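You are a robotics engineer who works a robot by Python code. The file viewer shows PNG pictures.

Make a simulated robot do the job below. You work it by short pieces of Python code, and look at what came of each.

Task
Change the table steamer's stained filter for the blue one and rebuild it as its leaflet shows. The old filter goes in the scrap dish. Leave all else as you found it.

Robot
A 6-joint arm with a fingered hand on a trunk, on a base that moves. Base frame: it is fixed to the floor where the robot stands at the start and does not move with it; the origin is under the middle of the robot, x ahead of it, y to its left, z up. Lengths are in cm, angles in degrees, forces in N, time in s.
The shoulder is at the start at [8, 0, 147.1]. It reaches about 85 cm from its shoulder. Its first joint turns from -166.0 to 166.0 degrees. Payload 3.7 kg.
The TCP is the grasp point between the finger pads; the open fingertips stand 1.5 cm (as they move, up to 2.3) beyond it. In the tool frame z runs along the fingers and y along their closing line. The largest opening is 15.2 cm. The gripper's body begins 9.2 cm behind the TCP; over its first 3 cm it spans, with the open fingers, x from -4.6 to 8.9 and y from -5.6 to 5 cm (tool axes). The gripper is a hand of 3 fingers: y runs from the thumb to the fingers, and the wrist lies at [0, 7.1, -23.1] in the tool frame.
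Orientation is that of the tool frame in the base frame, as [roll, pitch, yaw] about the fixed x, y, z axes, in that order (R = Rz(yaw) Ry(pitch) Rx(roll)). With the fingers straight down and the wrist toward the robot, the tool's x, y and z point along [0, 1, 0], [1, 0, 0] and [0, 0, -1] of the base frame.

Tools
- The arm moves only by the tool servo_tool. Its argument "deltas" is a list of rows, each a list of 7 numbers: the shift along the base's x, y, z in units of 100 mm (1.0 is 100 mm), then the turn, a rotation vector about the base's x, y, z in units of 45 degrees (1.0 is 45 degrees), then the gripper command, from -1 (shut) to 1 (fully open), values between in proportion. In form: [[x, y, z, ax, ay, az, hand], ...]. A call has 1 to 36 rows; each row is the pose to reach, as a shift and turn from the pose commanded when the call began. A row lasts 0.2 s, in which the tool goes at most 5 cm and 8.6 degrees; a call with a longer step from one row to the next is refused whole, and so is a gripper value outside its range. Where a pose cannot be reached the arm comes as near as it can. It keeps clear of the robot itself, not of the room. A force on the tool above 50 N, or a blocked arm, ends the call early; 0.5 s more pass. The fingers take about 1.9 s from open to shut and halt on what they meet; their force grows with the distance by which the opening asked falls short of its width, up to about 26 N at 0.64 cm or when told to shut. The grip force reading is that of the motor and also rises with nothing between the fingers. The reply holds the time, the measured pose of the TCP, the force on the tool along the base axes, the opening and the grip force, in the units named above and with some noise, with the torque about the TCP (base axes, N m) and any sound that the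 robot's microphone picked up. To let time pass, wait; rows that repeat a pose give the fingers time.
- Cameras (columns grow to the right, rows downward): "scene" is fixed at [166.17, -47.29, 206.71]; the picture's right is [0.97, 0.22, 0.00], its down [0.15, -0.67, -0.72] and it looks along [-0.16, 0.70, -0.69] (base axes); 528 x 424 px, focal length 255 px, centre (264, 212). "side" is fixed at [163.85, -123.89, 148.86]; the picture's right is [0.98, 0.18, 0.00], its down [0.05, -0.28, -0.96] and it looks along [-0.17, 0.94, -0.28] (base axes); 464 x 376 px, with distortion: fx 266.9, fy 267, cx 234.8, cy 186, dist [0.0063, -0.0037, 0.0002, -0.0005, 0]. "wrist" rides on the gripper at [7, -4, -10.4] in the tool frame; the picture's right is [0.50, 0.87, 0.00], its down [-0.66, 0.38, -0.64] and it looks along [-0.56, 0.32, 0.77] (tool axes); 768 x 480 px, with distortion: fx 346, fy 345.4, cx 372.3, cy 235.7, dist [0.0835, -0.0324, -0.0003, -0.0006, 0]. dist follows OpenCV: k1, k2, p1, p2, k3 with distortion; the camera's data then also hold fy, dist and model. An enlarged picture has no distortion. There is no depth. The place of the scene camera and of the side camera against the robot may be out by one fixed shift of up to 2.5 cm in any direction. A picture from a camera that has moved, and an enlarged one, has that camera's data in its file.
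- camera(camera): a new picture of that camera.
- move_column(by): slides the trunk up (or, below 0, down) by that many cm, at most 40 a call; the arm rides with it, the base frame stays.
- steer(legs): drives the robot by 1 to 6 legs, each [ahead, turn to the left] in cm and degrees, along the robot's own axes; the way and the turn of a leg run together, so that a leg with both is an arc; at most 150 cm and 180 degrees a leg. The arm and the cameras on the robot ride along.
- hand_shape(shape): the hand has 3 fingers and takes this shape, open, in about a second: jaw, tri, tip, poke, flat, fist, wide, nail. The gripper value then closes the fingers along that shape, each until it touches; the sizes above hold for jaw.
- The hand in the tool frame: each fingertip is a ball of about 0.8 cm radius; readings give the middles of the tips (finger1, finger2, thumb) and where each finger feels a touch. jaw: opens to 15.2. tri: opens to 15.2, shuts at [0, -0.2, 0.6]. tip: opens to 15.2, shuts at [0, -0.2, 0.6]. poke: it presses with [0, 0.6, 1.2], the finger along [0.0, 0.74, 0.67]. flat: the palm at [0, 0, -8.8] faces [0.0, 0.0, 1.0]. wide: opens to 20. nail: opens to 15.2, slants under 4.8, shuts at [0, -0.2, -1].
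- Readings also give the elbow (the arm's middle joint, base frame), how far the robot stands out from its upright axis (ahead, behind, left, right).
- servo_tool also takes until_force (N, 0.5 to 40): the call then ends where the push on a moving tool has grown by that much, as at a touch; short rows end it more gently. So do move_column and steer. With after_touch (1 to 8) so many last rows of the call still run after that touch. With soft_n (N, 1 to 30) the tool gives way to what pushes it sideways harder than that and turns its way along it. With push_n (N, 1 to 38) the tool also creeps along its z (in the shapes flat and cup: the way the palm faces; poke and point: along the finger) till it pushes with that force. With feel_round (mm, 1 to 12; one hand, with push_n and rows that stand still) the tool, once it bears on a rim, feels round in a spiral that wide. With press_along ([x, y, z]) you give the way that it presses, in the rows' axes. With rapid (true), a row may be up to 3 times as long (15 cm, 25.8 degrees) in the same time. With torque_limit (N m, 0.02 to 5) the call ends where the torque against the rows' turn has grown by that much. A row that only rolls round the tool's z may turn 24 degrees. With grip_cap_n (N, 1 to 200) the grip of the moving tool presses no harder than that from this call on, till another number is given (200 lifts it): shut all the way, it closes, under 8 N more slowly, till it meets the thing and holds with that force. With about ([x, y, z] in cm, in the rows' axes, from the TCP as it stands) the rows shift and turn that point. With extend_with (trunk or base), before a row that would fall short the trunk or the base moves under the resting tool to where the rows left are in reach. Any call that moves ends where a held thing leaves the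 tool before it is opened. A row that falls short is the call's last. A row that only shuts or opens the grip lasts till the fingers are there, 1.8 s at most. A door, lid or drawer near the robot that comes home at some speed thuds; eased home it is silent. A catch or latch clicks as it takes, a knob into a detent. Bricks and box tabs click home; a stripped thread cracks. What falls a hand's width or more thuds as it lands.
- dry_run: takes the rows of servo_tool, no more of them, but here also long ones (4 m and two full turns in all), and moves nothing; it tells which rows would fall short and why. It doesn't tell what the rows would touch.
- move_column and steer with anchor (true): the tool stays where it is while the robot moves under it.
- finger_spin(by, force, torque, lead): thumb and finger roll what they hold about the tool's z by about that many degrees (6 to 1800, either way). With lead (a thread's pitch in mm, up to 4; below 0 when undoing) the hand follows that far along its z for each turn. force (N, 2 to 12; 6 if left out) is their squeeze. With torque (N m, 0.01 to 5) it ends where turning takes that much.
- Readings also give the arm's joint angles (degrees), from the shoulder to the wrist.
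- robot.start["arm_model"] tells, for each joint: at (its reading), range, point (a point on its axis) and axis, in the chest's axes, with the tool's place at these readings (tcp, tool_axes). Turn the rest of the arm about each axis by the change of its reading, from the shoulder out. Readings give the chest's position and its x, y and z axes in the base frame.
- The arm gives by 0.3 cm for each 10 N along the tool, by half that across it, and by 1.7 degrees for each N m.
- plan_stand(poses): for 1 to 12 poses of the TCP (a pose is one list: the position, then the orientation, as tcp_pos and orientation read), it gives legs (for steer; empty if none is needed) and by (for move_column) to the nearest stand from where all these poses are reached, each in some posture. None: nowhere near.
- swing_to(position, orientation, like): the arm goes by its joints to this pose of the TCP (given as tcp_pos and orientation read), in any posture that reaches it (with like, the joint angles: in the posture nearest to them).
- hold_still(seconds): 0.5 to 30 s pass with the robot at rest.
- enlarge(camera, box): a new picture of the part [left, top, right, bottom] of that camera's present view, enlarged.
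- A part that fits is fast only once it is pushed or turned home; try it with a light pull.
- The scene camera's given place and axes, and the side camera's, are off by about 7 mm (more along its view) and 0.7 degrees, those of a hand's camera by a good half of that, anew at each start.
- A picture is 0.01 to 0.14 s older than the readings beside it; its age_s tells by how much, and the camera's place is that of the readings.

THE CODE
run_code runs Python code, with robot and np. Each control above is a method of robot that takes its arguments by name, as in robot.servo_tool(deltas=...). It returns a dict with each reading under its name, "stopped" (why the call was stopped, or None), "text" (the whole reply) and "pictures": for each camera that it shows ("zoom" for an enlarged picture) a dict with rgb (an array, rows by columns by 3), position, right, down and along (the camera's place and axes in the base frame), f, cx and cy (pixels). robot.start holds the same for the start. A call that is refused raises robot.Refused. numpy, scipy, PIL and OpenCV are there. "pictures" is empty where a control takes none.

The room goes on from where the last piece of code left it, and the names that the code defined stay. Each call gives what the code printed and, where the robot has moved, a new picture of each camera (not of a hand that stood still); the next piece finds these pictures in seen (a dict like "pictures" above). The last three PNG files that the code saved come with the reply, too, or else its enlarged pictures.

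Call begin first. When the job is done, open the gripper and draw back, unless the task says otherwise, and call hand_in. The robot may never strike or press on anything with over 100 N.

Request:
begin()

```text
The code runs in /workdir/runs/start0.
clock: 0.0
tcp_pos: [32.96, -1.18, 79.79]
orientation: [179.9, 0.1, 90.0]
wrist_force: [0.2, 0.0, 0.2]
wrist_torque: [-0.02, 0.0, -0.01]
grip_width: 15.18
grasp_force: 0.1
shape: jaw
fingertips: [[7.35, 4.23, 0.57], [-7.24, 4.22, 0.58], [0.01, -8.4, 0.61]]
joint angles: [2.2, 7.6, 0.0, 65.8, -1.6, -113.3, -2.3]
elbow: [15.87, -0.43, 113.72]
trunk travel left (down, up): [-83.1, 0.9]
robot x, y, heading: [-0.13, 0.15, 0.1]
stands out: [45.2, 26.8, 30.4, 30.4]
chest position: [-0.06, -0.03, 147.18]
chest axes: [[1.0, 0.0, 0.0], [0.0, 1.0, 0.0], [0.0, 0.0, 1.0]]
at 0 s; pictures: scene, wrist, side
```

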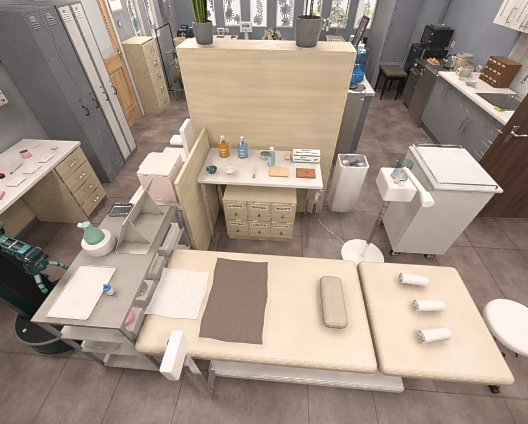

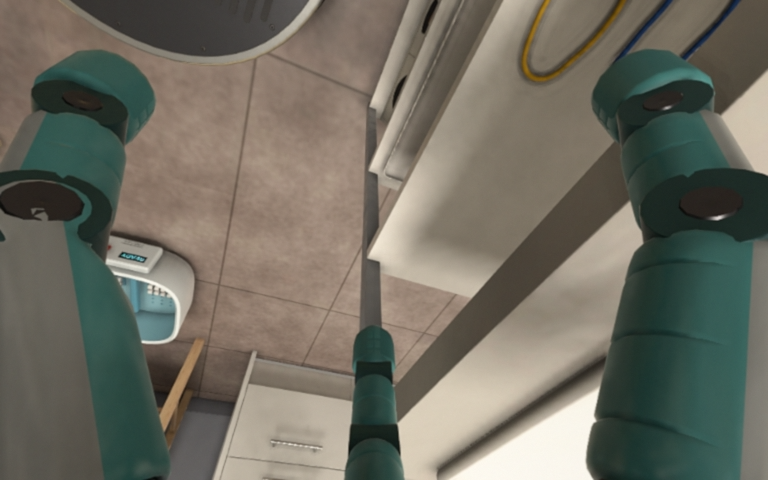

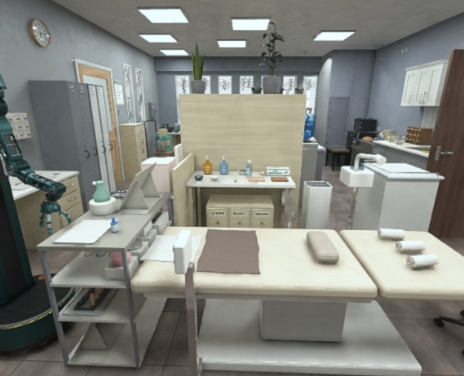

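```python
print(robot.start.keys())
print(robot.start['arm_model'])
from PIL import Image
a=robot.enlarge(camera='scene',box=[20,170,190,340])
Image.fromarray(a['pictures']['zoom']['rgb']).save('a.png')
print(a['text'])
b=robot.enlarge(camera='side',box=[20,150,180,290])
Image.fromarray(b['pictures']['zoom']['rgb']).save('b.png')
print({k:v for k,v in b['pictures']['zoom'].items() if k!='rgb'})
```

```text
dict_keys(['stopped', 'text', 'clock', 'tcp_pos', 'orientation', 'wrist_force', 'wrist_torque', 'grip_width', 'grasp_force', 'shape', 'fingertips', 'joint angles', 'elbow', 'trunk travel left (down, up)', 'robot x, y, heading', 'stands out', 'chest position', 'chest axes', 'pictures', 'arm_model'])
{'at': [2.21, 7.55, 0.0, 65.83, -1.55, -113.35, -2.32], 'range': [[-164.0, 164.0], [-66.0, 124.0], [0.0, 0.0], [2.0, 147.0], [-164.0, 164.0], [-115.0, 55.0], [-172.0, 172.0]], 'point': [[8.0, 0.0, 9.83], [8.0, 0.0, 0.01], [9.34, -0.05, -10.14], [15.96, -0.31, -33.37], [22.97, -0.58, -39.12], [40.01, -1.24, -44.21], [35.51, -1.24, -49.57]], 'axis': [[0.0, 0.0, -1.0], [-0.0386, -0.9993, 0.0], [0.0, 0.0, 0.0], [-0.0386, -0.9993, 0.0], [0.9575, -0.037, -0.286], [-0.0308, -0.9992, 0.026], [-0.6428, -0.0001, -0.7661]], 'slides': [False, False, False, False, False, False, False], 'tcp': [32.94, -1.24, -67.27], 'tool_axes': [[-0.0002, 1.0, 0.0], [1.0, 0.0002, 0.0], [0.0, 0.0, -1.0]]}
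2.49 times; it has an f, cx and cy of its own
{'position': array([ 163.85, -123.89,  148.86]), 'right': array([0.9839, 0.1785, 0.    ]), 'down': array([ 0.0505, -0.2786, -0.9591]), 'along': array([-0.1712,  0.9437, -0.2831]), 'f': 726.0, 'cx': 597.3, 'cy': 97.9, 'age_s': 0.041}
at 0 s; pictures: a.png, b.png
```

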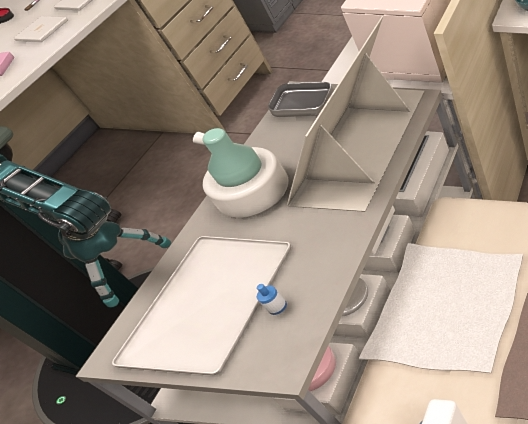

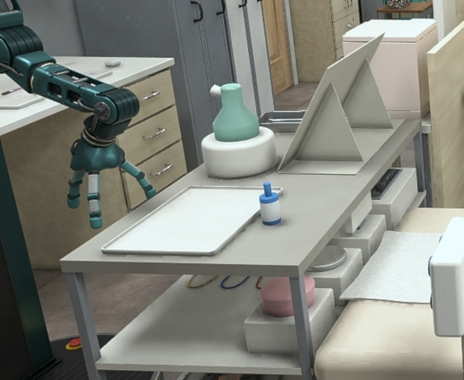

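```python
import cv2
from scipy.spatial.transform import Rotation as Rot
np.set_printoptions(precision=2,suppress=True,linewidth=150)
def ray(p,u,v):
    if 'dist' in p and p['dist'] is not None:
        K=np.array([[p['f'],0,p['cx']],[0,p.get('fy',p['f']),p['cy']],[0,0,1.]])
        x,y=cv2.undistortPoints(np.array([[[u,v]]],float),K,np.array(p['dist'],float))[0,0]
    else:
        x,y=(u-p['cx'])/p['f'],(v-p['cy'])/p['f']
    d=np.array(p['along'])+x*np.array(p['right'])+y*np.array(p['down'])
    return np.array(p['position'],float),d/np.linalg.norm(d)
def tri(*obs):
    A=np.zeros((3,3));b=np.zeros(3);rs=[]
    for p,u,v in obs:
        o,d=ray(p,u,v);M=np.eye(3)-np.outer(d,d);A+=M;b+=M@o;rs.append((o,M))
    X=np.linalg.solve(A,b)
    return X,[round(float(np.linalg.norm(M@(X-o))),2) for o,M in rs]
def onz(p,u,v,z):
    o,d=ray(p,u,v);return o+d*(z-o[2])/d[2]
def proj(p,X):
    X=np.atleast_2d(np.array(X,float))-np.array(p['position'])
    c=np.stack([X@np.array(p['right']),X@np.array(p['down']),X@np.array(p['along'])],1)
    K=np.array([[p['f'],0,p['cx']],[0,p.get('fy',p['f']),p['cy']],[0,0,1.]])
    D=np.array(p['dist'],float) if 'dist' in p and p['dist'] is not None else np.zeros(5)
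    return cv2.projectPoints(c,np.zeros(3),np.zeros(3),K,D)[0][:,0]
A=a['pictures']['zoom'];B=b['pictures']['zoom']
print('blue top',tri((A,262,287),(B,267,184)))
print('blue bottom',tri((A,276,307),(B,271,222)))
print('steamer top',tri((A,215,134),(B,231,85)))
print('spout',tri((A,196,138),(B,212,90)))
print('corner NL',tri((A,77,376),(B,61,260)))
print('corner NR',tri((A,301,396),(B,300,265)))
print('leaf top far',tri((A,382,16),(B,384,34)))
print('leaf bottom near',tri((A,289,204),(B,279,169)))
print('tray',tri((A,113,366),(B,101,251)),tri((A,219,373),(B,213,254)),tri((A,291,243),(B,283,188)),tri((A,198,237),(B,191,186)))
print({k:v for k,v in robot.start['pictures']['wrist'].items() if k!='rgb'})
c=robot.enlarge(camera='scene',box=[66,196,140,270]); Image.fromarray(c['pictures']['zoom']['rgb']).save('a.png')
d=robot.enlarge(camera='side',box=[70,170,140,240]); Image.fromarray(d['pictures']['zoom']['rgb']).save('b.png')
```

```text
blue top (array([71.24,  1.33, 88.97]), [0.08, 0.08])
blue bottom (array([70.63,  1.43, 80.28]), [0.31, 0.31])
steamer top (array([ 45.91,  27.34, 102.08]), [0.18, 0.18])
spout (array([ 41.44,  26.06, 100.99]), [0.26, 0.26])
corner NL (array([ 41.47, -20.53,  80.33]), [0.09, 0.09])
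corner NR (array([ 87.17, -14.  ,  80.21]), [0.03, 0.03])
leaf top far (array([ 64.27,  71.14, 106.8 ]), [0.62, 0.62])
leaf bottom near (array([57.05, 25.55, 81.72]), [0.24, 0.24])
tray (array([ 47.54, -17.45,  81.17]), [0.06, 0.06]) (array([ 68.77, -13.79,  80.62]), [0.06, 0.06]) (array([64.28, 15.96, 81.33]), [0.23, 0.23]) (array([42.92, 12.33, 81.87]), [0.53, 0.53])
{'position': array([28.84,  5.97, 90.19]), 'right': array([0.87, 0.5 , 0.  ]), 'down': array([ 0.38, -0.66,  0.64]), 'along': array([ 0.32, -0.56, -0.77]), 'f': 346.0, 'cx': 372.3, 'cy': 235.7, 'fy': 345.4, 'dist': array([ 0.08, -0.03, -0.  , -0.  ,  0.  ]), 'model': 'radial', 'age_s': 0.053}
at 0 s; pictures: a.png, b.png
```

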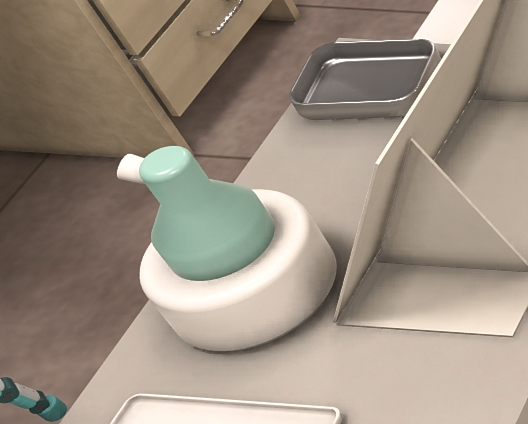

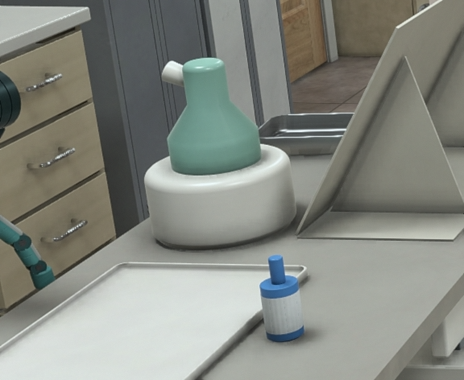

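```python
S={'last':robot.start}
def Rof(o): return Rot.from_euler('xyz',o,degrees=True).as_matrix()
def Eof(R): return Rot.from_matrix(R).as_euler('xyz',degrees=True)
S['p']=np.array(robot.start['tcp_pos'],float); S['R']=Rof(robot.start['orientation']); S['g']=1.0
def brief(r):
    keys=['clock','tcp_pos','orientation','wrist_force','wrist_torque','grip_width','grasp_force','joint angles']
    print(' | '.join(f"{k}:{r.get(k)}" for k in keys), '| STOP:',r.get('stopped'))
    known=('clock','tcp_pos','orientation','wrist_force','wrist_torque','grip_width','grasp_force','joint angles','shape','fingertips','elbow','trunk travel','robot x','stands out','chest')
    for l in r['text'].split('\n'):
        if not l.startswith(known): print('   >',l)
def sync(r):
    S['last']=r; S['p']=np.array(r['tcp_pos'],float); S['R']=Rof(r['orientation'])
def rows_to(p,R=None,g=None,step=3.0,astep=6.0,p0=None,R0=None,g0=None):
    p0=S['p'] if p0 is None else p0; R0=S['R'] if R0 is None else R0
    R=R0 if R is None else R; g=S['g'] if g is None else g
    dp=np.array(p,float)-p0; rv=Rot.from_matrix(R@R0.T).as_rotvec(degrees=True)
    n=int(max(1,np.ceil(np.linalg.norm(dp)/step),np.ceil(np.linalg.norm(rv)/astep)))
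    return [list(dp*i/n/10)+list(rv*i/n/45)+[g] for i in range(1,n+1)]
def go(p=None,R=None,g=None,step=3.0,astep=6.0,hold=0,quiet=False,**kw):
    p=S['p'].copy() if p is None else np.array(p,float); R=S['R'].copy() if R is None else R
    if g is not None: S['g']=g
    while True:
        rows=rows_to(p,R,None,step,astep)
        fin=len(rows)+hold<=36
        rows=rows+[rows[-1]]*hold if fin else rows[:min(30,len(rows)-1)]
        r=robot.servo_tool(deltas=[[float(x) for x in q] for q in rows],**kw)
        S['last']=r
        if r['stopped']:
            sync(r);break
        l=np.array(rows[-1]); S['p']=S['p']+l[:3]*10; S['R']=Rot.from_rotvec(l[3:6]*45,degrees=True).as_matrix()@S['R']
        if np.linalg.norm(S['p']-np.array(r['tcp_pos']))>1.5:
            print('WARN far from commanded',S['p']); break
        if fin:break
    if not quiet or r['stopped']: brief(r)
    return r
def dry(p,R=None):
    R=S['R'] if R is None else R
    r=robot.dry_run(deltas=[[float(x) for x in q] for q in rows_to(p,R,None,8,15)]);print(r['text']);return r
CAMP=np.array([7,-4,-10.4]); CAMR=np.array([[0.5,0.866,0],[-0.663,0.383,-0.643],[-0.557,0.321,0.766]]).T
def toolfromcam(pos,target,roll=0):
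    al=np.array(target,float)-np.array(pos,float);al/=np.linalg.norm(al)
    rt=np.cross(al,[0,0,1.]);rt/=np.linalg.norm(rt);dn=np.cross(al,rt)
    C=np.stack([rt,dn,al],1)@Rot.from_euler('z',roll,degrees=True).as_matrix()
    R=Rot.from_matrix(C@CAMR.T).as_matrix()
    return np.array(pos,float)-R@CAMP,R
def save(p,name): Image.fromarray(p['rgb']).save(name)
def zoom(cam,box,name='z.png'):
    z=robot.enlarge(camera=cam,box=[int(x) for x in box])['pictures']['zoom'];save(z,name);return z
def cam(c='wrist'): return robot.camera(camera=c)['pictures'][c]
r=go(S['p']+[-2,0,0])
r=go([31,-1.2,108])
r=go([36,-1.2,118])
```

```text
clock:0.8 | tcp_pos:[30.9, -1.12, 79.94] | orientation:[179.9, 0.1, 90.0] | wrist_force:[0.2, 0.9, -0.1] | wrist_torque:[-0.04, 0.02, 0.04] | grip_width:15.18 | grasp_force:0.0 | joint angles:[2.4, 3.6, 0.0, 71.2, -1.7, -114.6, -2.5] | STOP: None
   > joints allow a turn about the tool's z of: [170.0, -170.0]
WARN far from commanded [ 31.   -1.2 108. ]
clock:1.4 | tcp_pos:[30.94, -1.23, 80.06] | orientation:[179.9, 0.1, 90.0] | wrist_force:[0.6, 0.3, -1.0] | wrist_torque:[-0.03, -0.01, -0.01] | grip_width:15.18 | grasp_force:0.2 | joint angles:[2.4, 3.5, 0.0, 71.7, -1.7, -115.1, -2.5] | STOP: None
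   > out of reach, approached as far as the arm can: row 1 (row 1: joint 5 at its end (1 is at the shoulder); short by 2.4 cm and 0.0 degrees)
   > joints allow a turn about the tool's z of: [170.0, -170.0]
WARN far from commanded [ 36.   -1.2 118. ]
clock:1.7 | tcp_pos:[30.95, -1.23, 80.06] | orientation:[179.9, 0.1, 90.0] | wrist_force:[0.9, 1.0, 0.5] | wrist_torque:[-0.01, 0.02, 0.02] | grip_width:15.18 | grasp_force:0.1 | joint angles:[2.4, 3.5, 0.0, 71.7, -1.7, -115.2, -2.5] | STOP: None
   > out of reach, approached as far as the arm can: row 1 (row 1: joint 5 at its end (1 is at the shoulder); short by 2.8 cm and 0.0 degrees)
   > joints allow a turn about the tool's z of: [170.0, -170.0]
at 2 s; pictures: scene, wrist, side
```

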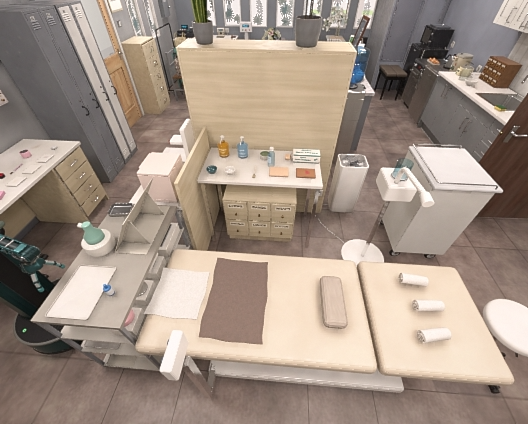

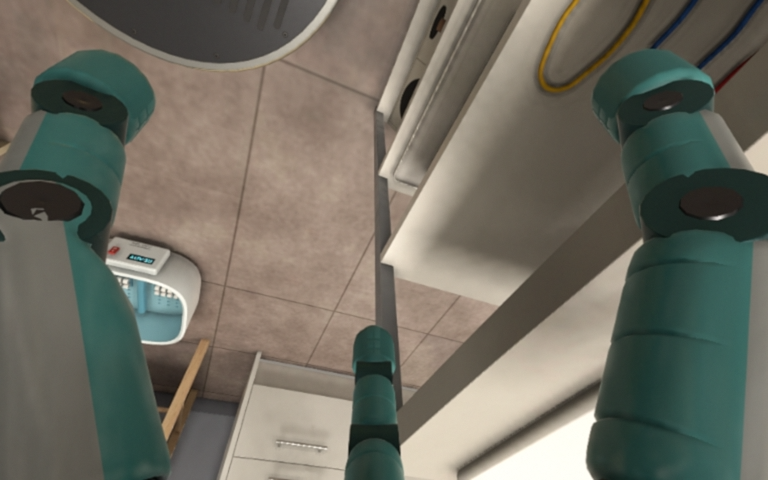

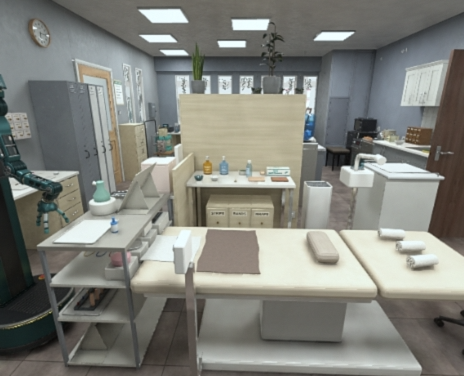

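```python
sync(r)
from scipy.optimize import least_squares
AM=robot.start['arm_model']
Q0=np.array(AM['at']);PT=np.array(AM['point']);AX=np.array(AM['axis']);RG=np.array(AM['range'])
IDX=[0,1,3,4,5,6]
def fk(q,full=False):
    R=np.eye(3);t=np.zeros(3);pts=[]
    for i in IDX:
        pts.append(R@PT[i]+t)
        Ri=Rot.from_rotvec(AX[i]/np.linalg.norm(AX[i])*(q[i]-Q0[i]),degrees=True).as_matrix()
        t=R@(PT[i]-Ri@PT[i])+t;R=R@Ri
    p=R@np.array(AM['tcp'])+t;Rt=R@np.array(AM['tool_axes']).T
    return (p,Rt,pts) if full else (p,Rt)
def chest():
    l=S['last'];return np.array(l['chest position'],float),np.array(l['chest axes'],float).T
def ik(p,R,q0=None,ch=None):
    cp,cR=chest() if ch is None else ch
    pl=cR.T@(np.array(p,float)-cp);Rl=cR.T@R
    q0=np.array(S['last']['joint angles'] if q0 is None else q0,float)
    def mk(x):
        q=np.zeros(7);q[IDX]=x;return q
    def f(x):
        a,b=fk(mk(x));return np.r_[a-pl,Rot.from_matrix(b@Rl.T).as_rotvec(degrees=True)*0.5]
    lo=RG[IDX,0];hi=RG[IDX,1]
    s=least_squares(f,np.clip(q0[IDX],lo+.01,hi-.01),bounds=(lo,hi),max_nfev=60)
    return mk(s.x),float(np.linalg.norm(s.fun))
def ikall(p,R,ch=None,n=12):
    out=[];rs=np.random.RandomState(0)
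    for k in range(n):
        q0=None if k==0 else rs.uniform(RG[:,0]*.7,RG[:,1]*.7+1e-9)
        q,e=ik(p,R,q0,ch)
        if e<0.1 and not any(np.abs(q-o).max()<2 for o in out): out.append(q)
    return out
def down(yaw): return Rof([180,0,yaw])
print(fk(np.array(r['joint angles']))[0]+chest()[0])
for yaw in [90,0,-90,180]:
    for p in [[46,27,100],[71,1,88],[55,0,100]]:
        print(yaw,p,ikall(p,down(yaw),n=6))
for pos in [[25,42,115],[30,35,120],[25,20,120]]:
  for roll in [0,180]:
    p,R=toolfromcam(pos,[60,48,94],roll);print(pos,roll,p,Eof(R),ikall(p,R,n=8))
```

```text
[30.83 -1.3  80.21]
90 [46, 27, 100] []
90 [71, 1, 88] []
90 [55, 0, 100] []
0 [46, 27, 100] [array([-27.69,  24.16,   0.  ,  85.69,  34.7 , -88.8 , 123.58])]
0 [71, 1, 88] []
0 [55, 0, 100] [array([   8.5 ,   32.55,    0.  ,   71.09,   41.37, -105.84,   92.47])]
-90 [46, 27, 100] [array([ -41.11,   21.04,    0.  ,   90.8 ,  -25.37,  -80.52, -141.77])]
-90 [71, 1, 88] []
-90 [55, 0, 100] []
180 [46, 27, 100] []
180 [71, 1, 88] []
180 [55, 0, 100] [array([  -8.58,   32.57,    0.  ,   71.05,  -41.35, -105.87,  -92.39])]
[25, 42, 115] 0 [ 36.41  43.99 108.75] [-71.65 -58.69 -96.11] [array([ -77.43,   15.61,    0.  ,   50.58, -148.61,  -57.55, -104.39]), array([ 102.58,  -59.42,    0.  ,   50.58,   27.6 , -108.48,  -76.86])]
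[25, 42, 115] 180 [ 35.9   43.84 107.87] [170.01  16.7  158.26] []
[30, 35, 120] 0 [ 39.72  39.25 112.22] [-86.96 -59.97 -69.22] [array([-61.84,  -2.72,   0.  ,  89.76,   5.06,  23.03, 107.52])]
[30, 35, 120] 180 [ 39.16  38.94 111.41] [174.18   9.93 172.93] []
[25, 20, 120] 0 [ 34.06  27.29 113.85] [-70.76 -58.56 -67.94] [array([-34.58, -22.46,   0.  , 102.67, 132.47, -55.09, -18.22]), array([-34.65, -22.48,   0.  , 102.71, -47.48,  55.  , 161.72])]
[25, 20, 120] 180 [ 33.7   26.92 112.96] [ 169.75   17.11 -172.88] []
at 2 s; pictures: none, as the robot has not moved
```

```python
def check(p,R=None,p0=None,R0=None,q0=None,ch=None,verbose=True):
    p0=S['p'] if p0 is None else np.array(p0,float);R0=S['R'] if R0 is None else R0
    R=R0 if R is None else R
    q=np.array(S['last']['joint angles'] if q0 is None else q0,float);worst=0;mx=0
    for row in rows_to(p,R,0,3,6,p0,R0):
        row=np.array(row);qn,e=ik(p0+row[:3]*10,Rot.from_rotvec(row[3:6]*45,degrees=True).as_matrix()@R0,q,ch)
        mx=max(mx,np.abs(qn-q).max());q=qn;worst=max(worst,e)
    if verbose: print('check: worst err %.2f max step %.1f end q'%(worst,mx),q)
    return worst,q
R1=Rot.from_euler('y',-35,degrees=True).as_matrix()@down(90)
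w,q=check([30,-1.2,92],R1)
R2=Rot.from_euler('y',-60,degrees=True).as_matrix()@down(90)
w2,q2=check([38,-1.2,112],R2,[30,-1.2,92],R1,q)
dry([30,-1.2,92],R1)
if w<0.1 and w2<0.1:
    r=go([30,-1.2,92],R1); r=go([38,-1.2,112],R2)
```

```text
check: worst err 0.29 max step 12.0 end q [   4.57  -25.86    0.    123.5    -0.4  -102.62   -4.64]
check: worst err 2.80 max step 4.6 end q [   5.49  -18.32    0.    147.      2.32 -108.27   -4.53]
would fall short: row 1, 3 (row 1: joint 5 at its end (1 is at the shoulder); short by 3.8 cm and 11.0 degrees; no clear posture reaches the last pose from here; it does with the base 10.0 cm ahead and 0.0 to the left; it does with the tool turned by [17.0, -21.0, 12.0] degrees about the base axes; with extend_with the robot looks for a place from which the rows are in reach)
fingertips at the last pose, as now bent (base frame): [[33.7, 6.0, 94.1], [33.7, -8.6, 94.0], [23.4, -1.3, 86.8]]
at 2 s; pictures: scene, wrist, side
```

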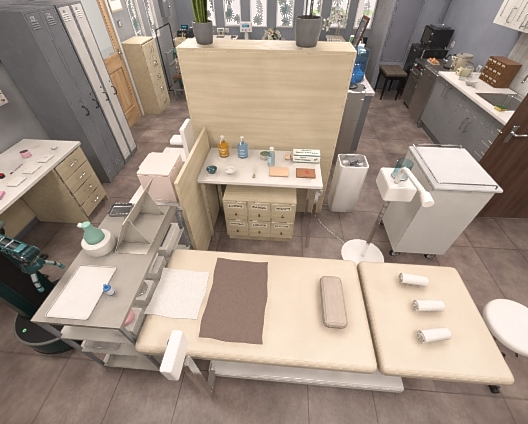

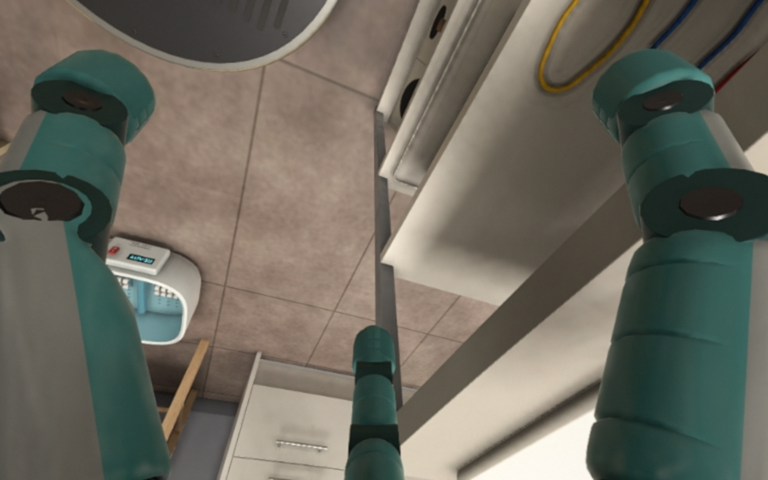

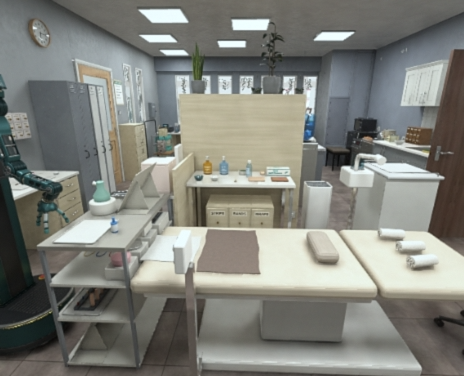

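```python
def tilt(a,yaw=90): return Rot.from_euler('y',-a,degrees=True).as_matrix()@down(yaw)
def checkpath(wps,ch=None,verbose=True):
    p0,R0,q=S['p'],S['R'],np.array(S['last']['joint angles']);W=0
    for p,R in wps:
        w,q=check(p,R,p0,R0,q,ch,verbose);p0,R0=np.array(p,float),R;W=max(W,w)
    return W
def drypath(wps):
    rows=[];p0,R0=S['p'],S['R']
    for p,R in wps:
        for row in rows_to(p,R,0,6,12,p0,R0):
            row=np.array(row);pp=p0+row[:3]*10;RR=Rot.from_rotvec(row[3:6]*45,degrees=True).as_matrix()@R0
            rows.append([float(x) for x in list((pp-S['p'])/10)+list(Rot.from_matrix(RR@S['R'].T).as_rotvec(degrees=True)/45)+[S['g']]])
        p0,R0=np.array(p,float),R
    r=robot.dry_run(deltas=rows[:36]);print(len(rows),r['text']);return 'would fall short' not in r['text']
wps=[([32,-1.2,80],tilt(12)),([34,-1.2,87],tilt(25)),([44,-1.2,95],tilt(35)),([52,-1.2,112],tilt(55))]
print(checkpath(wps));print(drypath(wps))
```

```text
check: worst err 0.00 max step 5.3 end q [   2.55   -3.63    0.     81.63   -1.24 -105.96   -2.6 ]
check: worst err 0.00 max step 8.7 end q [   2.94  -11.83    0.    104.75   -0.79 -107.89   -3.09]
check: worst err 0.00 max step 2.4 end q [   2.33   -1.33    0.    109.81   -0.22 -113.46   -2.42]
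check: worst err 2.03 max step 3.6 end q [   2.29    5.88    0.    127.29    0.72 -115.     -1.88]
2.026887823235484
10 would fall short: row 7, 8, 9, 10 (row 7: joint 5 at its end (1 is at the shoulder); short by 1.3 cm and 1.0 degrees; no clear posture reaches the last pose from here; it does with the base -10.0 cm ahead and 0.0 to the left; it does with the tool turned by [6.0, -11.0, 9.0] degrees about the base axes; with extend_with the robot looks for a place from which the rows are in reach)
fingertips at the last pose, as now bent (base frame): [[54.8, 6.0, 115.2], [54.9, -8.6, 115.2], [47.6, -1.3, 104.9]]
False
at 2 s; pictures: scene, wrist, side
```

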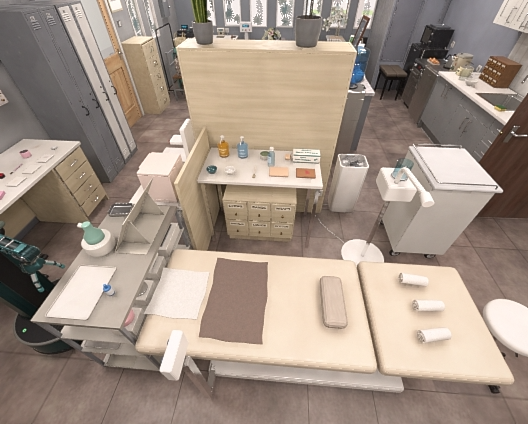

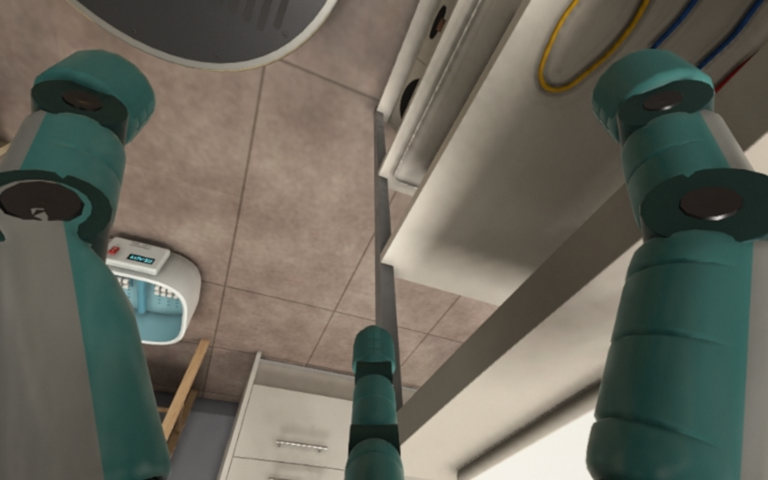

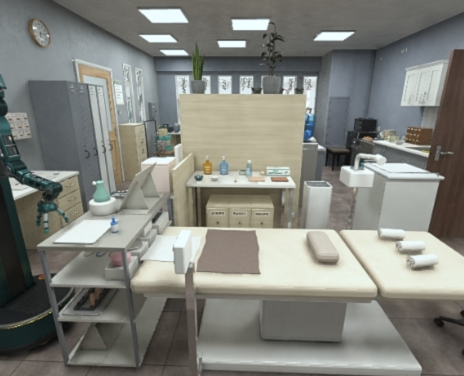

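```python
wps=[([31,-1.2,80],tilt(12)),([33,-1.2,87],tilt(25)),([44,-1.2,96],tilt(38))]
if checkpath(wps)<0.1:
    for p,R in wps: r=go(p,R)
def margin(q): return float(np.min(np.minimum(q[IDX]-RG[IDX,0],RG[IDX,1]-q[IDX])))
for pos in [[28,44,118],[32,44,122]]:
  for roll in range(0,360,30):
    p,R=toolfromcam(pos,[58,48,94],roll);print(pos,roll,p,Eof(R),[(q,round(margin(q))) for q in ikall(p,R,n=5)])
```

```text
check: worst err 0.00 max step 6.3 end q [   2.65   -5.32    0.     83.37   -1.29 -106.01   -2.7 ]
check: worst err 0.00 max step 8.6 end q [   3.08  -13.49    0.    106.15   -0.83 -107.63   -3.23]
check: worst err 0.00 max step 2.4 end q [   2.44   -3.1     0.    113.01   -0.08 -111.9    -2.47]
clock:2.6 | tcp_pos:[30.87, -1.2, 80.12] | orientation:[167.7, 0.1, 89.9] | wrist_force:[0.0, 0.5, 0.0] | wrist_torque:[0.0, -0.03, -0.04] | grip_width:15.18 | grasp_force:0.0 | joint angles:[2.9, -5.7, 0.0, 84.2, -1.4, -106.2, -3.0] | STOP: None
   > joints allow a turn about the tool's z of: [140.0, -130.0]
clock:3.8 | tcp_pos:[32.91, -1.3, 87.22] | orientation:[154.9, -0.4, 90.1] | wrist_force:[0.3, 0.1, 0.2] | wrist_torque:[-0.01, -0.03, -0.02] | grip_width:15.18 | grasp_force:0.0 | joint angles:[3.6, -13.9, 0.0, 107.1, -0.7, -108.2, -3.8] | STOP: None
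   > joints allow a turn about the tool's z of: [100.0, -80.0]
clock:5.3 | tcp_pos:[43.85, -1.34, 96.06] | orientation:[142.1, 0.2, 89.9] | wrist_force:[0.4, 0.2, 0.3] | wrist_torque:[0.0, -0.01, 0.01] | grip_width:15.18 | grasp_force:0.0 | joint angles:[2.5, -3.3, 0.0, 113.8, -0.3, -112.6, -2.6] | STOP: None
   > joints allow a turn about the tool's z of: [160.0, -160.0]
[28, 44, 118] 0 [ 38.52  45.44 110.23] [-86.8  -59.97 -85.19] [(array([-76.61,  15.52,   0.  ,  62.2 ,  45.26,  45.6 ,  65.23]), 9)]
[28, 44, 118] 30 [ 38.53  45.17 110.19] [-92.84 -36.89 -99.48] []
[28, 44, 118] 60 [ 38.44  44.96 110.05] [-103.45  -15.47 -113.61] []
[28, 44, 118] 90 [ 38.3   44.86 109.86] [-118.46    2.62 -130.81] []
[28, 44, 118] 120 [ 38.13  44.89 109.65] [-138.8    14.66 -152.81] []
[28, 44, 118] 150 [ 37.99  45.04 109.5 ] [-162.99   17.45 -178.5 ] []
[28, 44, 118] 180 [ 37.9   45.29 109.43] [174.14  10.   157.09] []
[28, 44, 118] 210 [ 37.9   45.55 109.47] [156.34  -5.27 137.44] []
[28, 44, 118] 240 [ 37.98  45.76 109.61] [143.51 -25.18 121.97] []
[28, 44, 118] 270 [ 38.12  45.87 109.8 ] [134.8  -47.54 108.33] [(array([-48.38,  14.47,   0.  , 103.87,  36.32, -85.77,  40.5 ]), 29)]
[28, 44, 118] 300 [ 38.29  45.84 110.01] [133.24 -70.93  90.8 ] [(array([-54.15,   3.79,   0.  , 101.86,  41.07, -45.15,  45.7 ]), 45)]
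[28, 44, 118] 330 [ 38.44  45.68 110.16] [-108.17  -82.73  -45.61] [(array([-66.05,   3.59,   0.  ,  87.68,  -0.08,   1.43,  96.84]), 54), (array([-65.85,   3.53,   0.  ,  87.82, 164.  ,  -1.34, -67.22]), 0)]
[32, 44, 122] 0 [ 41.26  45.46 112.77] [-103.36  -59.32  -69.72] [(array([-72.63,  13.34,   0.  ,  78.6 ,  67.08,  30.85,  46.93]), 24)]
[32, 44, 122] 30 [ 41.26  45.19 112.73] [-103.15  -38.91  -91.99] []
[32, 44, 122] 60 [ 41.17  44.98 112.61] [-111.05  -19.67 -110.16] []
[32, 44, 122] 90 [ 41.    44.87 112.44] [-124.02   -3.65 -129.6 ] []
[32, 44, 122] 120 [ 40.8   44.89 112.26] [-141.62    6.75 -152.19] []
[32, 44, 122] 150 [ 40.63  45.04 112.12] [-162.1     9.12 -177.14] []
[32, 44, 122] 180 [ 40.53  45.28 112.07] [178.39   2.76 158.71] []
[32, 44, 122] 210 [ 40.53  45.54 112.1 ] [162.87 -10.59 137.69] []
[32, 44, 122] 240 [ 40.63  45.76 112.22] [152.18 -28.38 119.2 ] []
[32, 44, 122] 270 [ 40.8   45.87 112.39] [147.25 -48.44 100.22] [(array([-43.07,  22.66,   0.  ,  99.47,  44.07, -95.67,  44.93]), 19)]
[32, 44, 122] 300 [ 40.99  45.85 112.57] [156.31 -68.35  70.28] [(array([-48.4 ,   9.68,   0.  , 104.39,  43.81, -58.96,  53.85]), 43)]
[32, 44, 122] 330 [ 41.16  45.7  112.71] [-137.02  -76.01  -16.04] [(array([-60.64,   5.52,   0.  ,  97.03,  24.81, -15.63,  79.7 ]), 50)]
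at 5 s; pictures: scene, wrist, side
```

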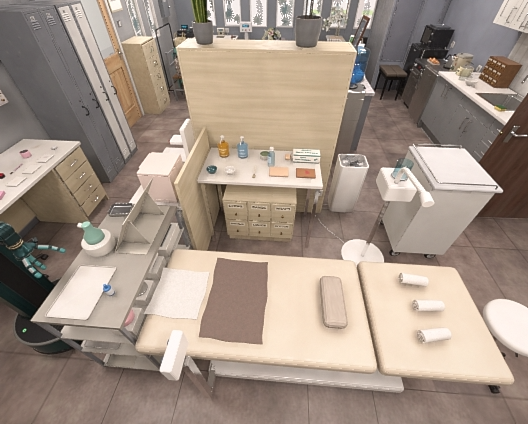

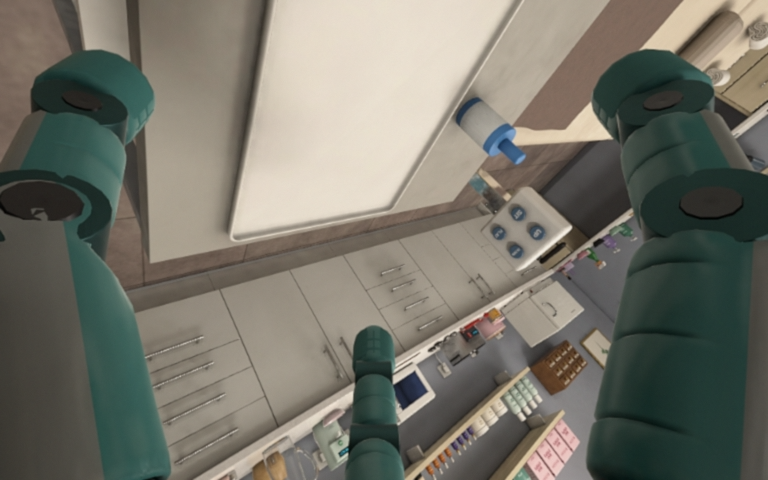

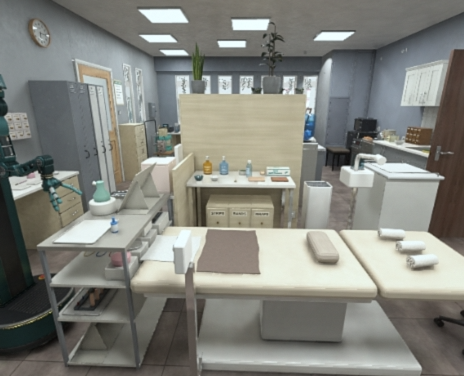

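```python
W0=seen['wrist']
pf,Rf=toolfromcam([28,44,118],[58,48,92],300)
Rm=Rot.from_euler('z',-35,degrees=True).as_matrix()@Rf
wps=[([54,-1,118],Rm),([46,28,121],Rf),([38.5,45,118],Rf),(pf,Rf)]
w=checkpath(wps);ok=drypath(wps)
if w<0.1 and ok:
    for p,R in wps: r=go(p,R)
```

```text
check: worst err 0.00 max step 5.6 end q [ 23.11   1.22   0.   124.56  64.15 -88.    39.24]
check: worst err 0.00 max step 4.0 end q [-16.81   4.6    0.   128.04  60.74 -87.78  47.09]
check: worst err 0.00 max step 5.5 end q [-52.59   7.48   0.   116.67  34.43 -61.57  60.24]
check: worst err 0.00 max step 5.3 end q [-54.21   3.78   0.   102.2   41.06 -46.24  47.95]
19 every row is in reach
fingertips at the last pose, as now bent (base frame): [[41.5, 45.7, 117.4], [41.1, 40.9, 103.6], [32.4, 51.8, 107.8]]
clock:8.5 | tcp_pos:[54.02, -1.06, 118.13] | orientation:[140.2, -70.7, 49.2] | wrist_force:[0.0, 0.0, -0.5] | wrist_torque:[-0.02, 0.0, -0.01] | grip_width:15.18 | grasp_force:0.0 | joint angles:[23.5, 1.1, 0.0, 124.7, 64.6, -88.2, 39.2] | STOP: None
   > joints allow a turn about the tool's z of: [110.0, -220.0]
clock:11.1 | tcp_pos:[45.98, 27.98, 121.01] | orientation:[139.9, -70.6, 84.6] | wrist_force:[1.1, 1.6, 0.0] | wrist_torque:[0.0, 0.02, 0.03] | grip_width:15.18 | grasp_force:0.2 | joint angles:[-16.8, 4.4, 0.0, 128.4, 60.7, -87.9, 47.2] | STOP: None
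   > joints allow a turn about the tool's z of: [170.0, -310.0]
clock:13.1 | tcp_pos:[38.42, 44.84, 118.23] | orientation:[139.8, -70.6, 84.7] | wrist_force:[0.3, 0.0, 0.0] | wrist_torque:[0.01, 0.02, -0.01] | grip_width:15.18 | grasp_force:0.0 | joint angles:[-52.5, 7.4, 0.0, 117.0, 34.4, -61.9, 60.3] | STOP: None
   > joints allow a turn about the tool's z of: [60.0, -270.0]
clock:14.1 | tcp_pos:[38.06, 45.68, 109.61] | orientation:[139.6, -70.6, 84.9] | wrist_force:[0.5, 0.1, 0.2] | wrist_torque:[-0.02, 0.02, -0.03] | grip_width:15.18 | grasp_force:0.1 | joint angles:[-54.2, 3.5, 0.0, 102.5, 41.2, -46.1, 47.7] | STOP: None
   > joints allow a turn about the tool's z of: [40.0, -270.0]
at 14 s; pictures: scene, wrist, side
```

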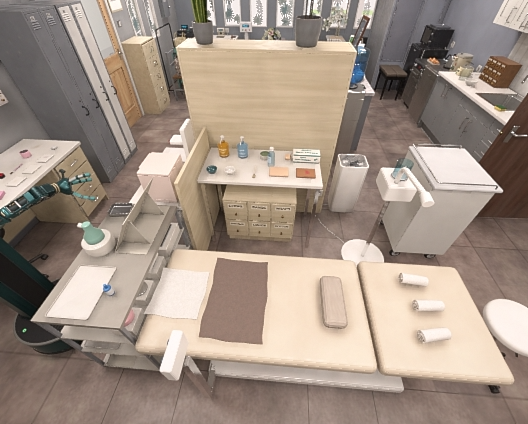

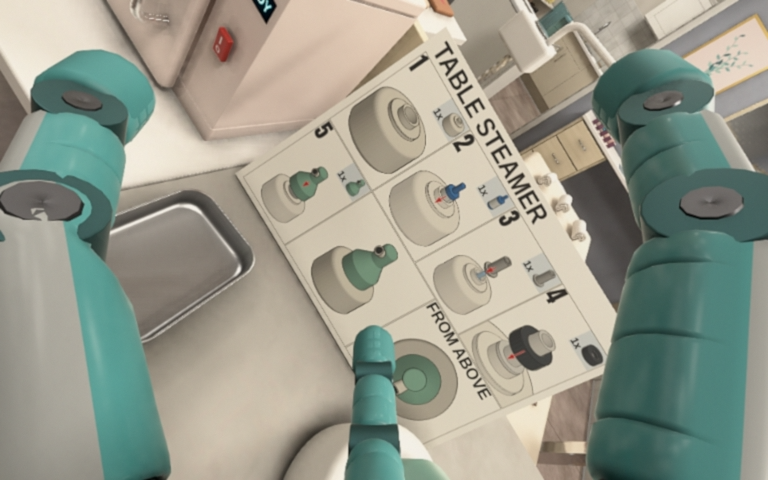

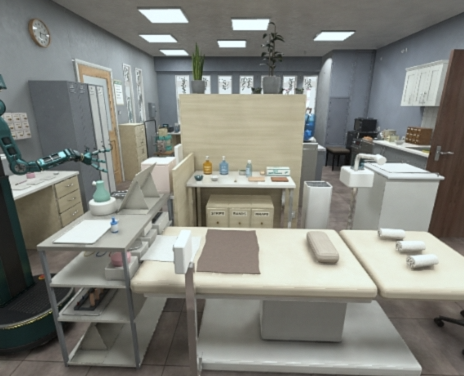

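```python
W1=seen['wrist']
def upright(z,name,ang=None):
    up=np.array([0,0,1.]);a=np.degrees(np.arctan2(up@np.array(z['right']),-up@np.array(z['down']))) if ang is None else ang
    im=Image.fromarray(z['rgb']).rotate(a,expand=True,resample=Image.BICUBIC);im.save(name);return im.size
def zm(box,cam='wrist'): return robot.enlarge(camera=cam,box=[int(x) for x in box])['pictures']['zoom']
z1=zm([330,40,510,190]);print(z1['rgb'].shape,upright(z1,'a.png'))
z2=zm([370,140,570,330]);upright(z2,'b.png')
z3=zm([440,280,620,420]);upright(z3,'c.png')
```

```text
(480, 768, 3) (802, 906)
at 14 s; pictures: a.png, b.png, c.png
```

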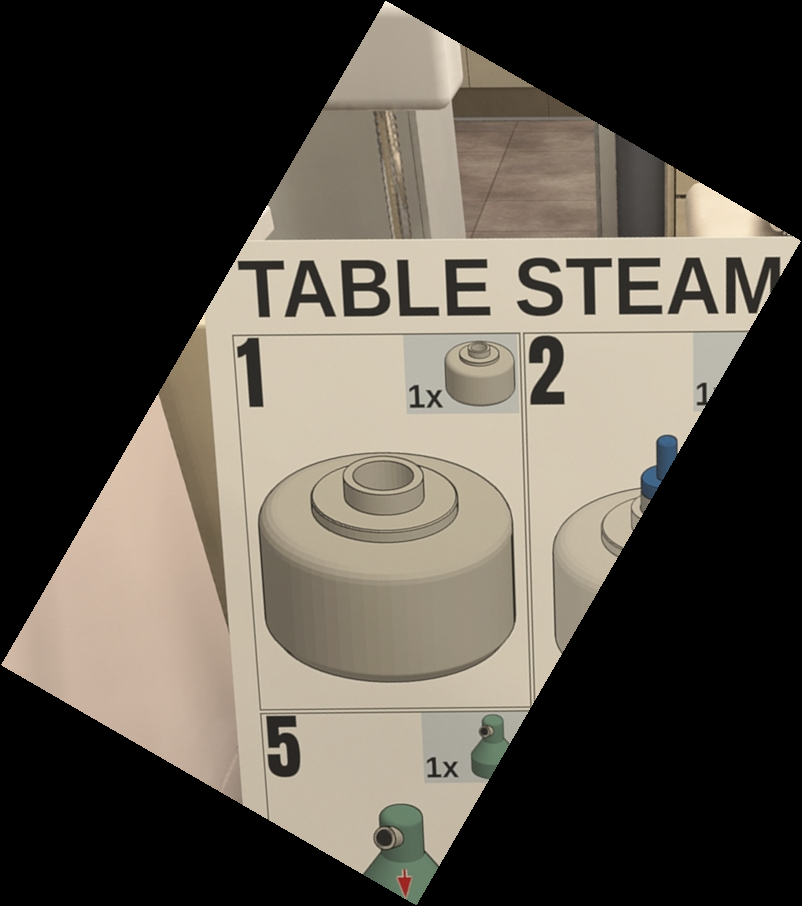

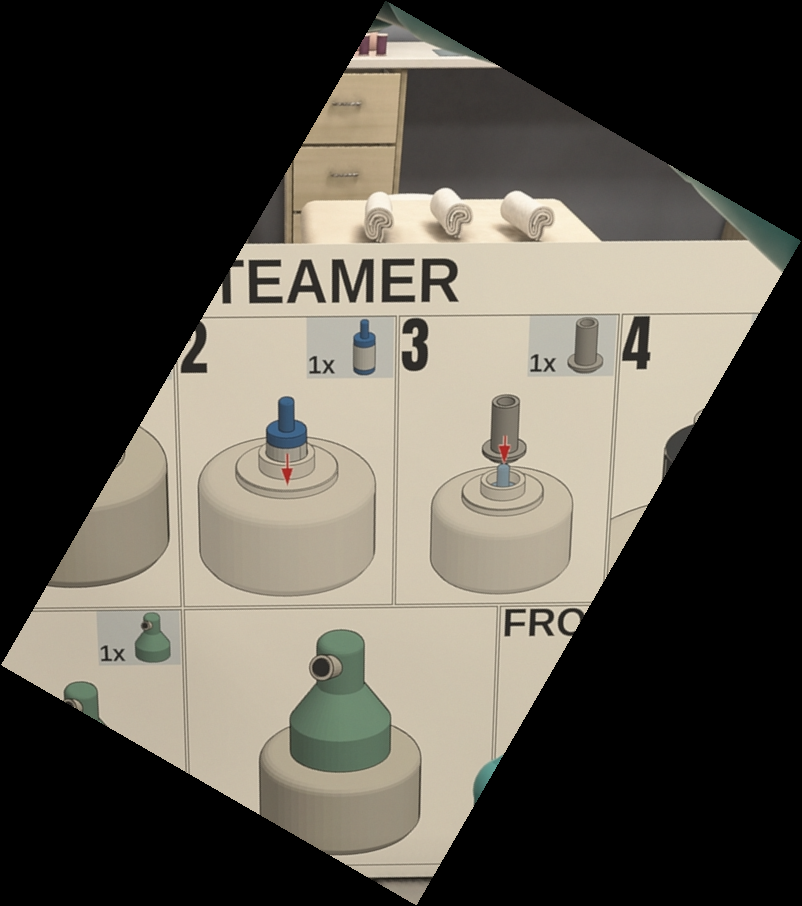

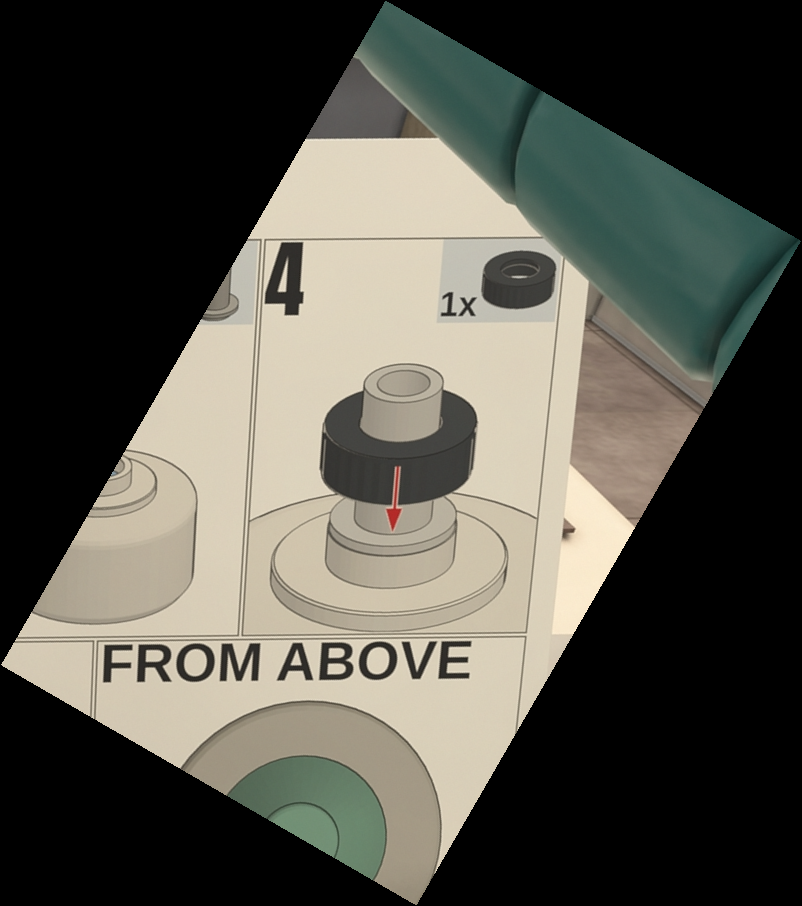

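```python
z1=zm([245,115,385,245]);upright(z1,'a.png')
z2=zm([350,315,490,430]);upright(z2,'b.png')
z3=zm([500,310,615,385]);upright(z3,'c.png')
```

```text
at 14 s; pictures: a.png, b.png, c.png
```

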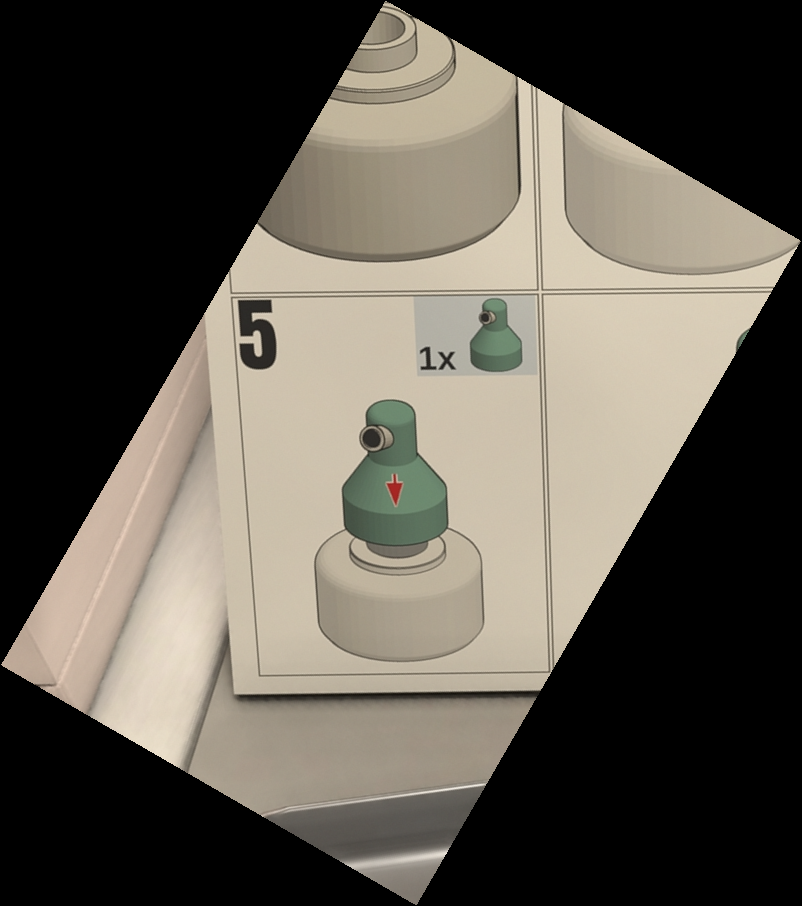

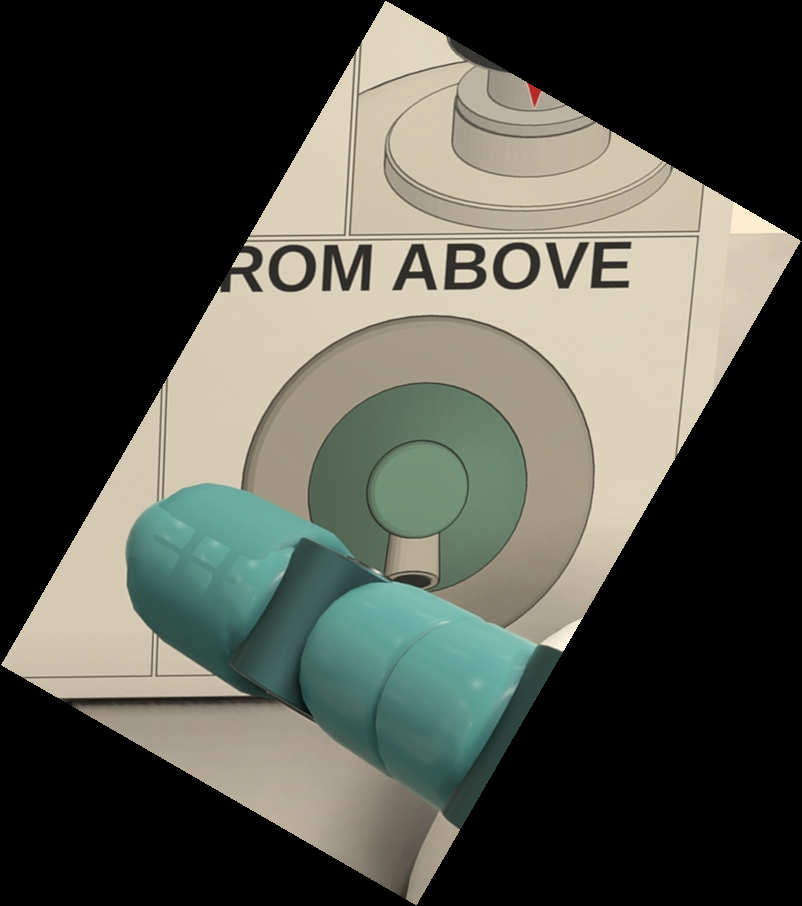

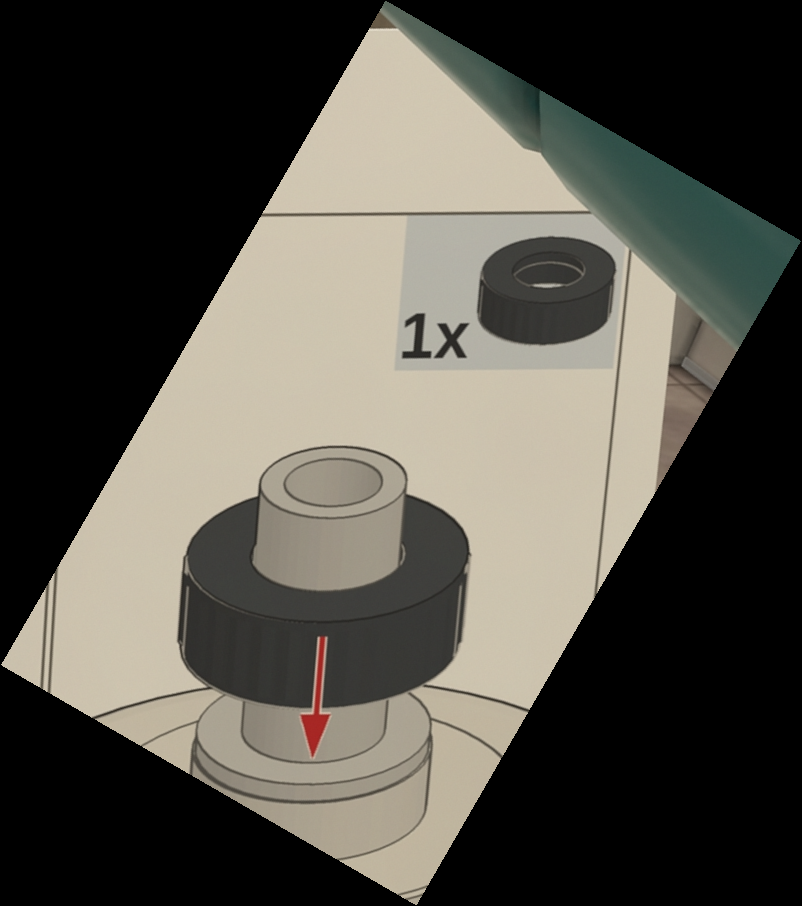

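```python
z1=zm([450,235,570,310]);upright(z1,'a.png')
z2=zm([295,225,415,325]);upright(z2,'b.png')
z3=zm([410,160,525,230]);upright(z3,'c.png')
```

```text
at 14 s; pictures: a.png, b.png, c.png
```

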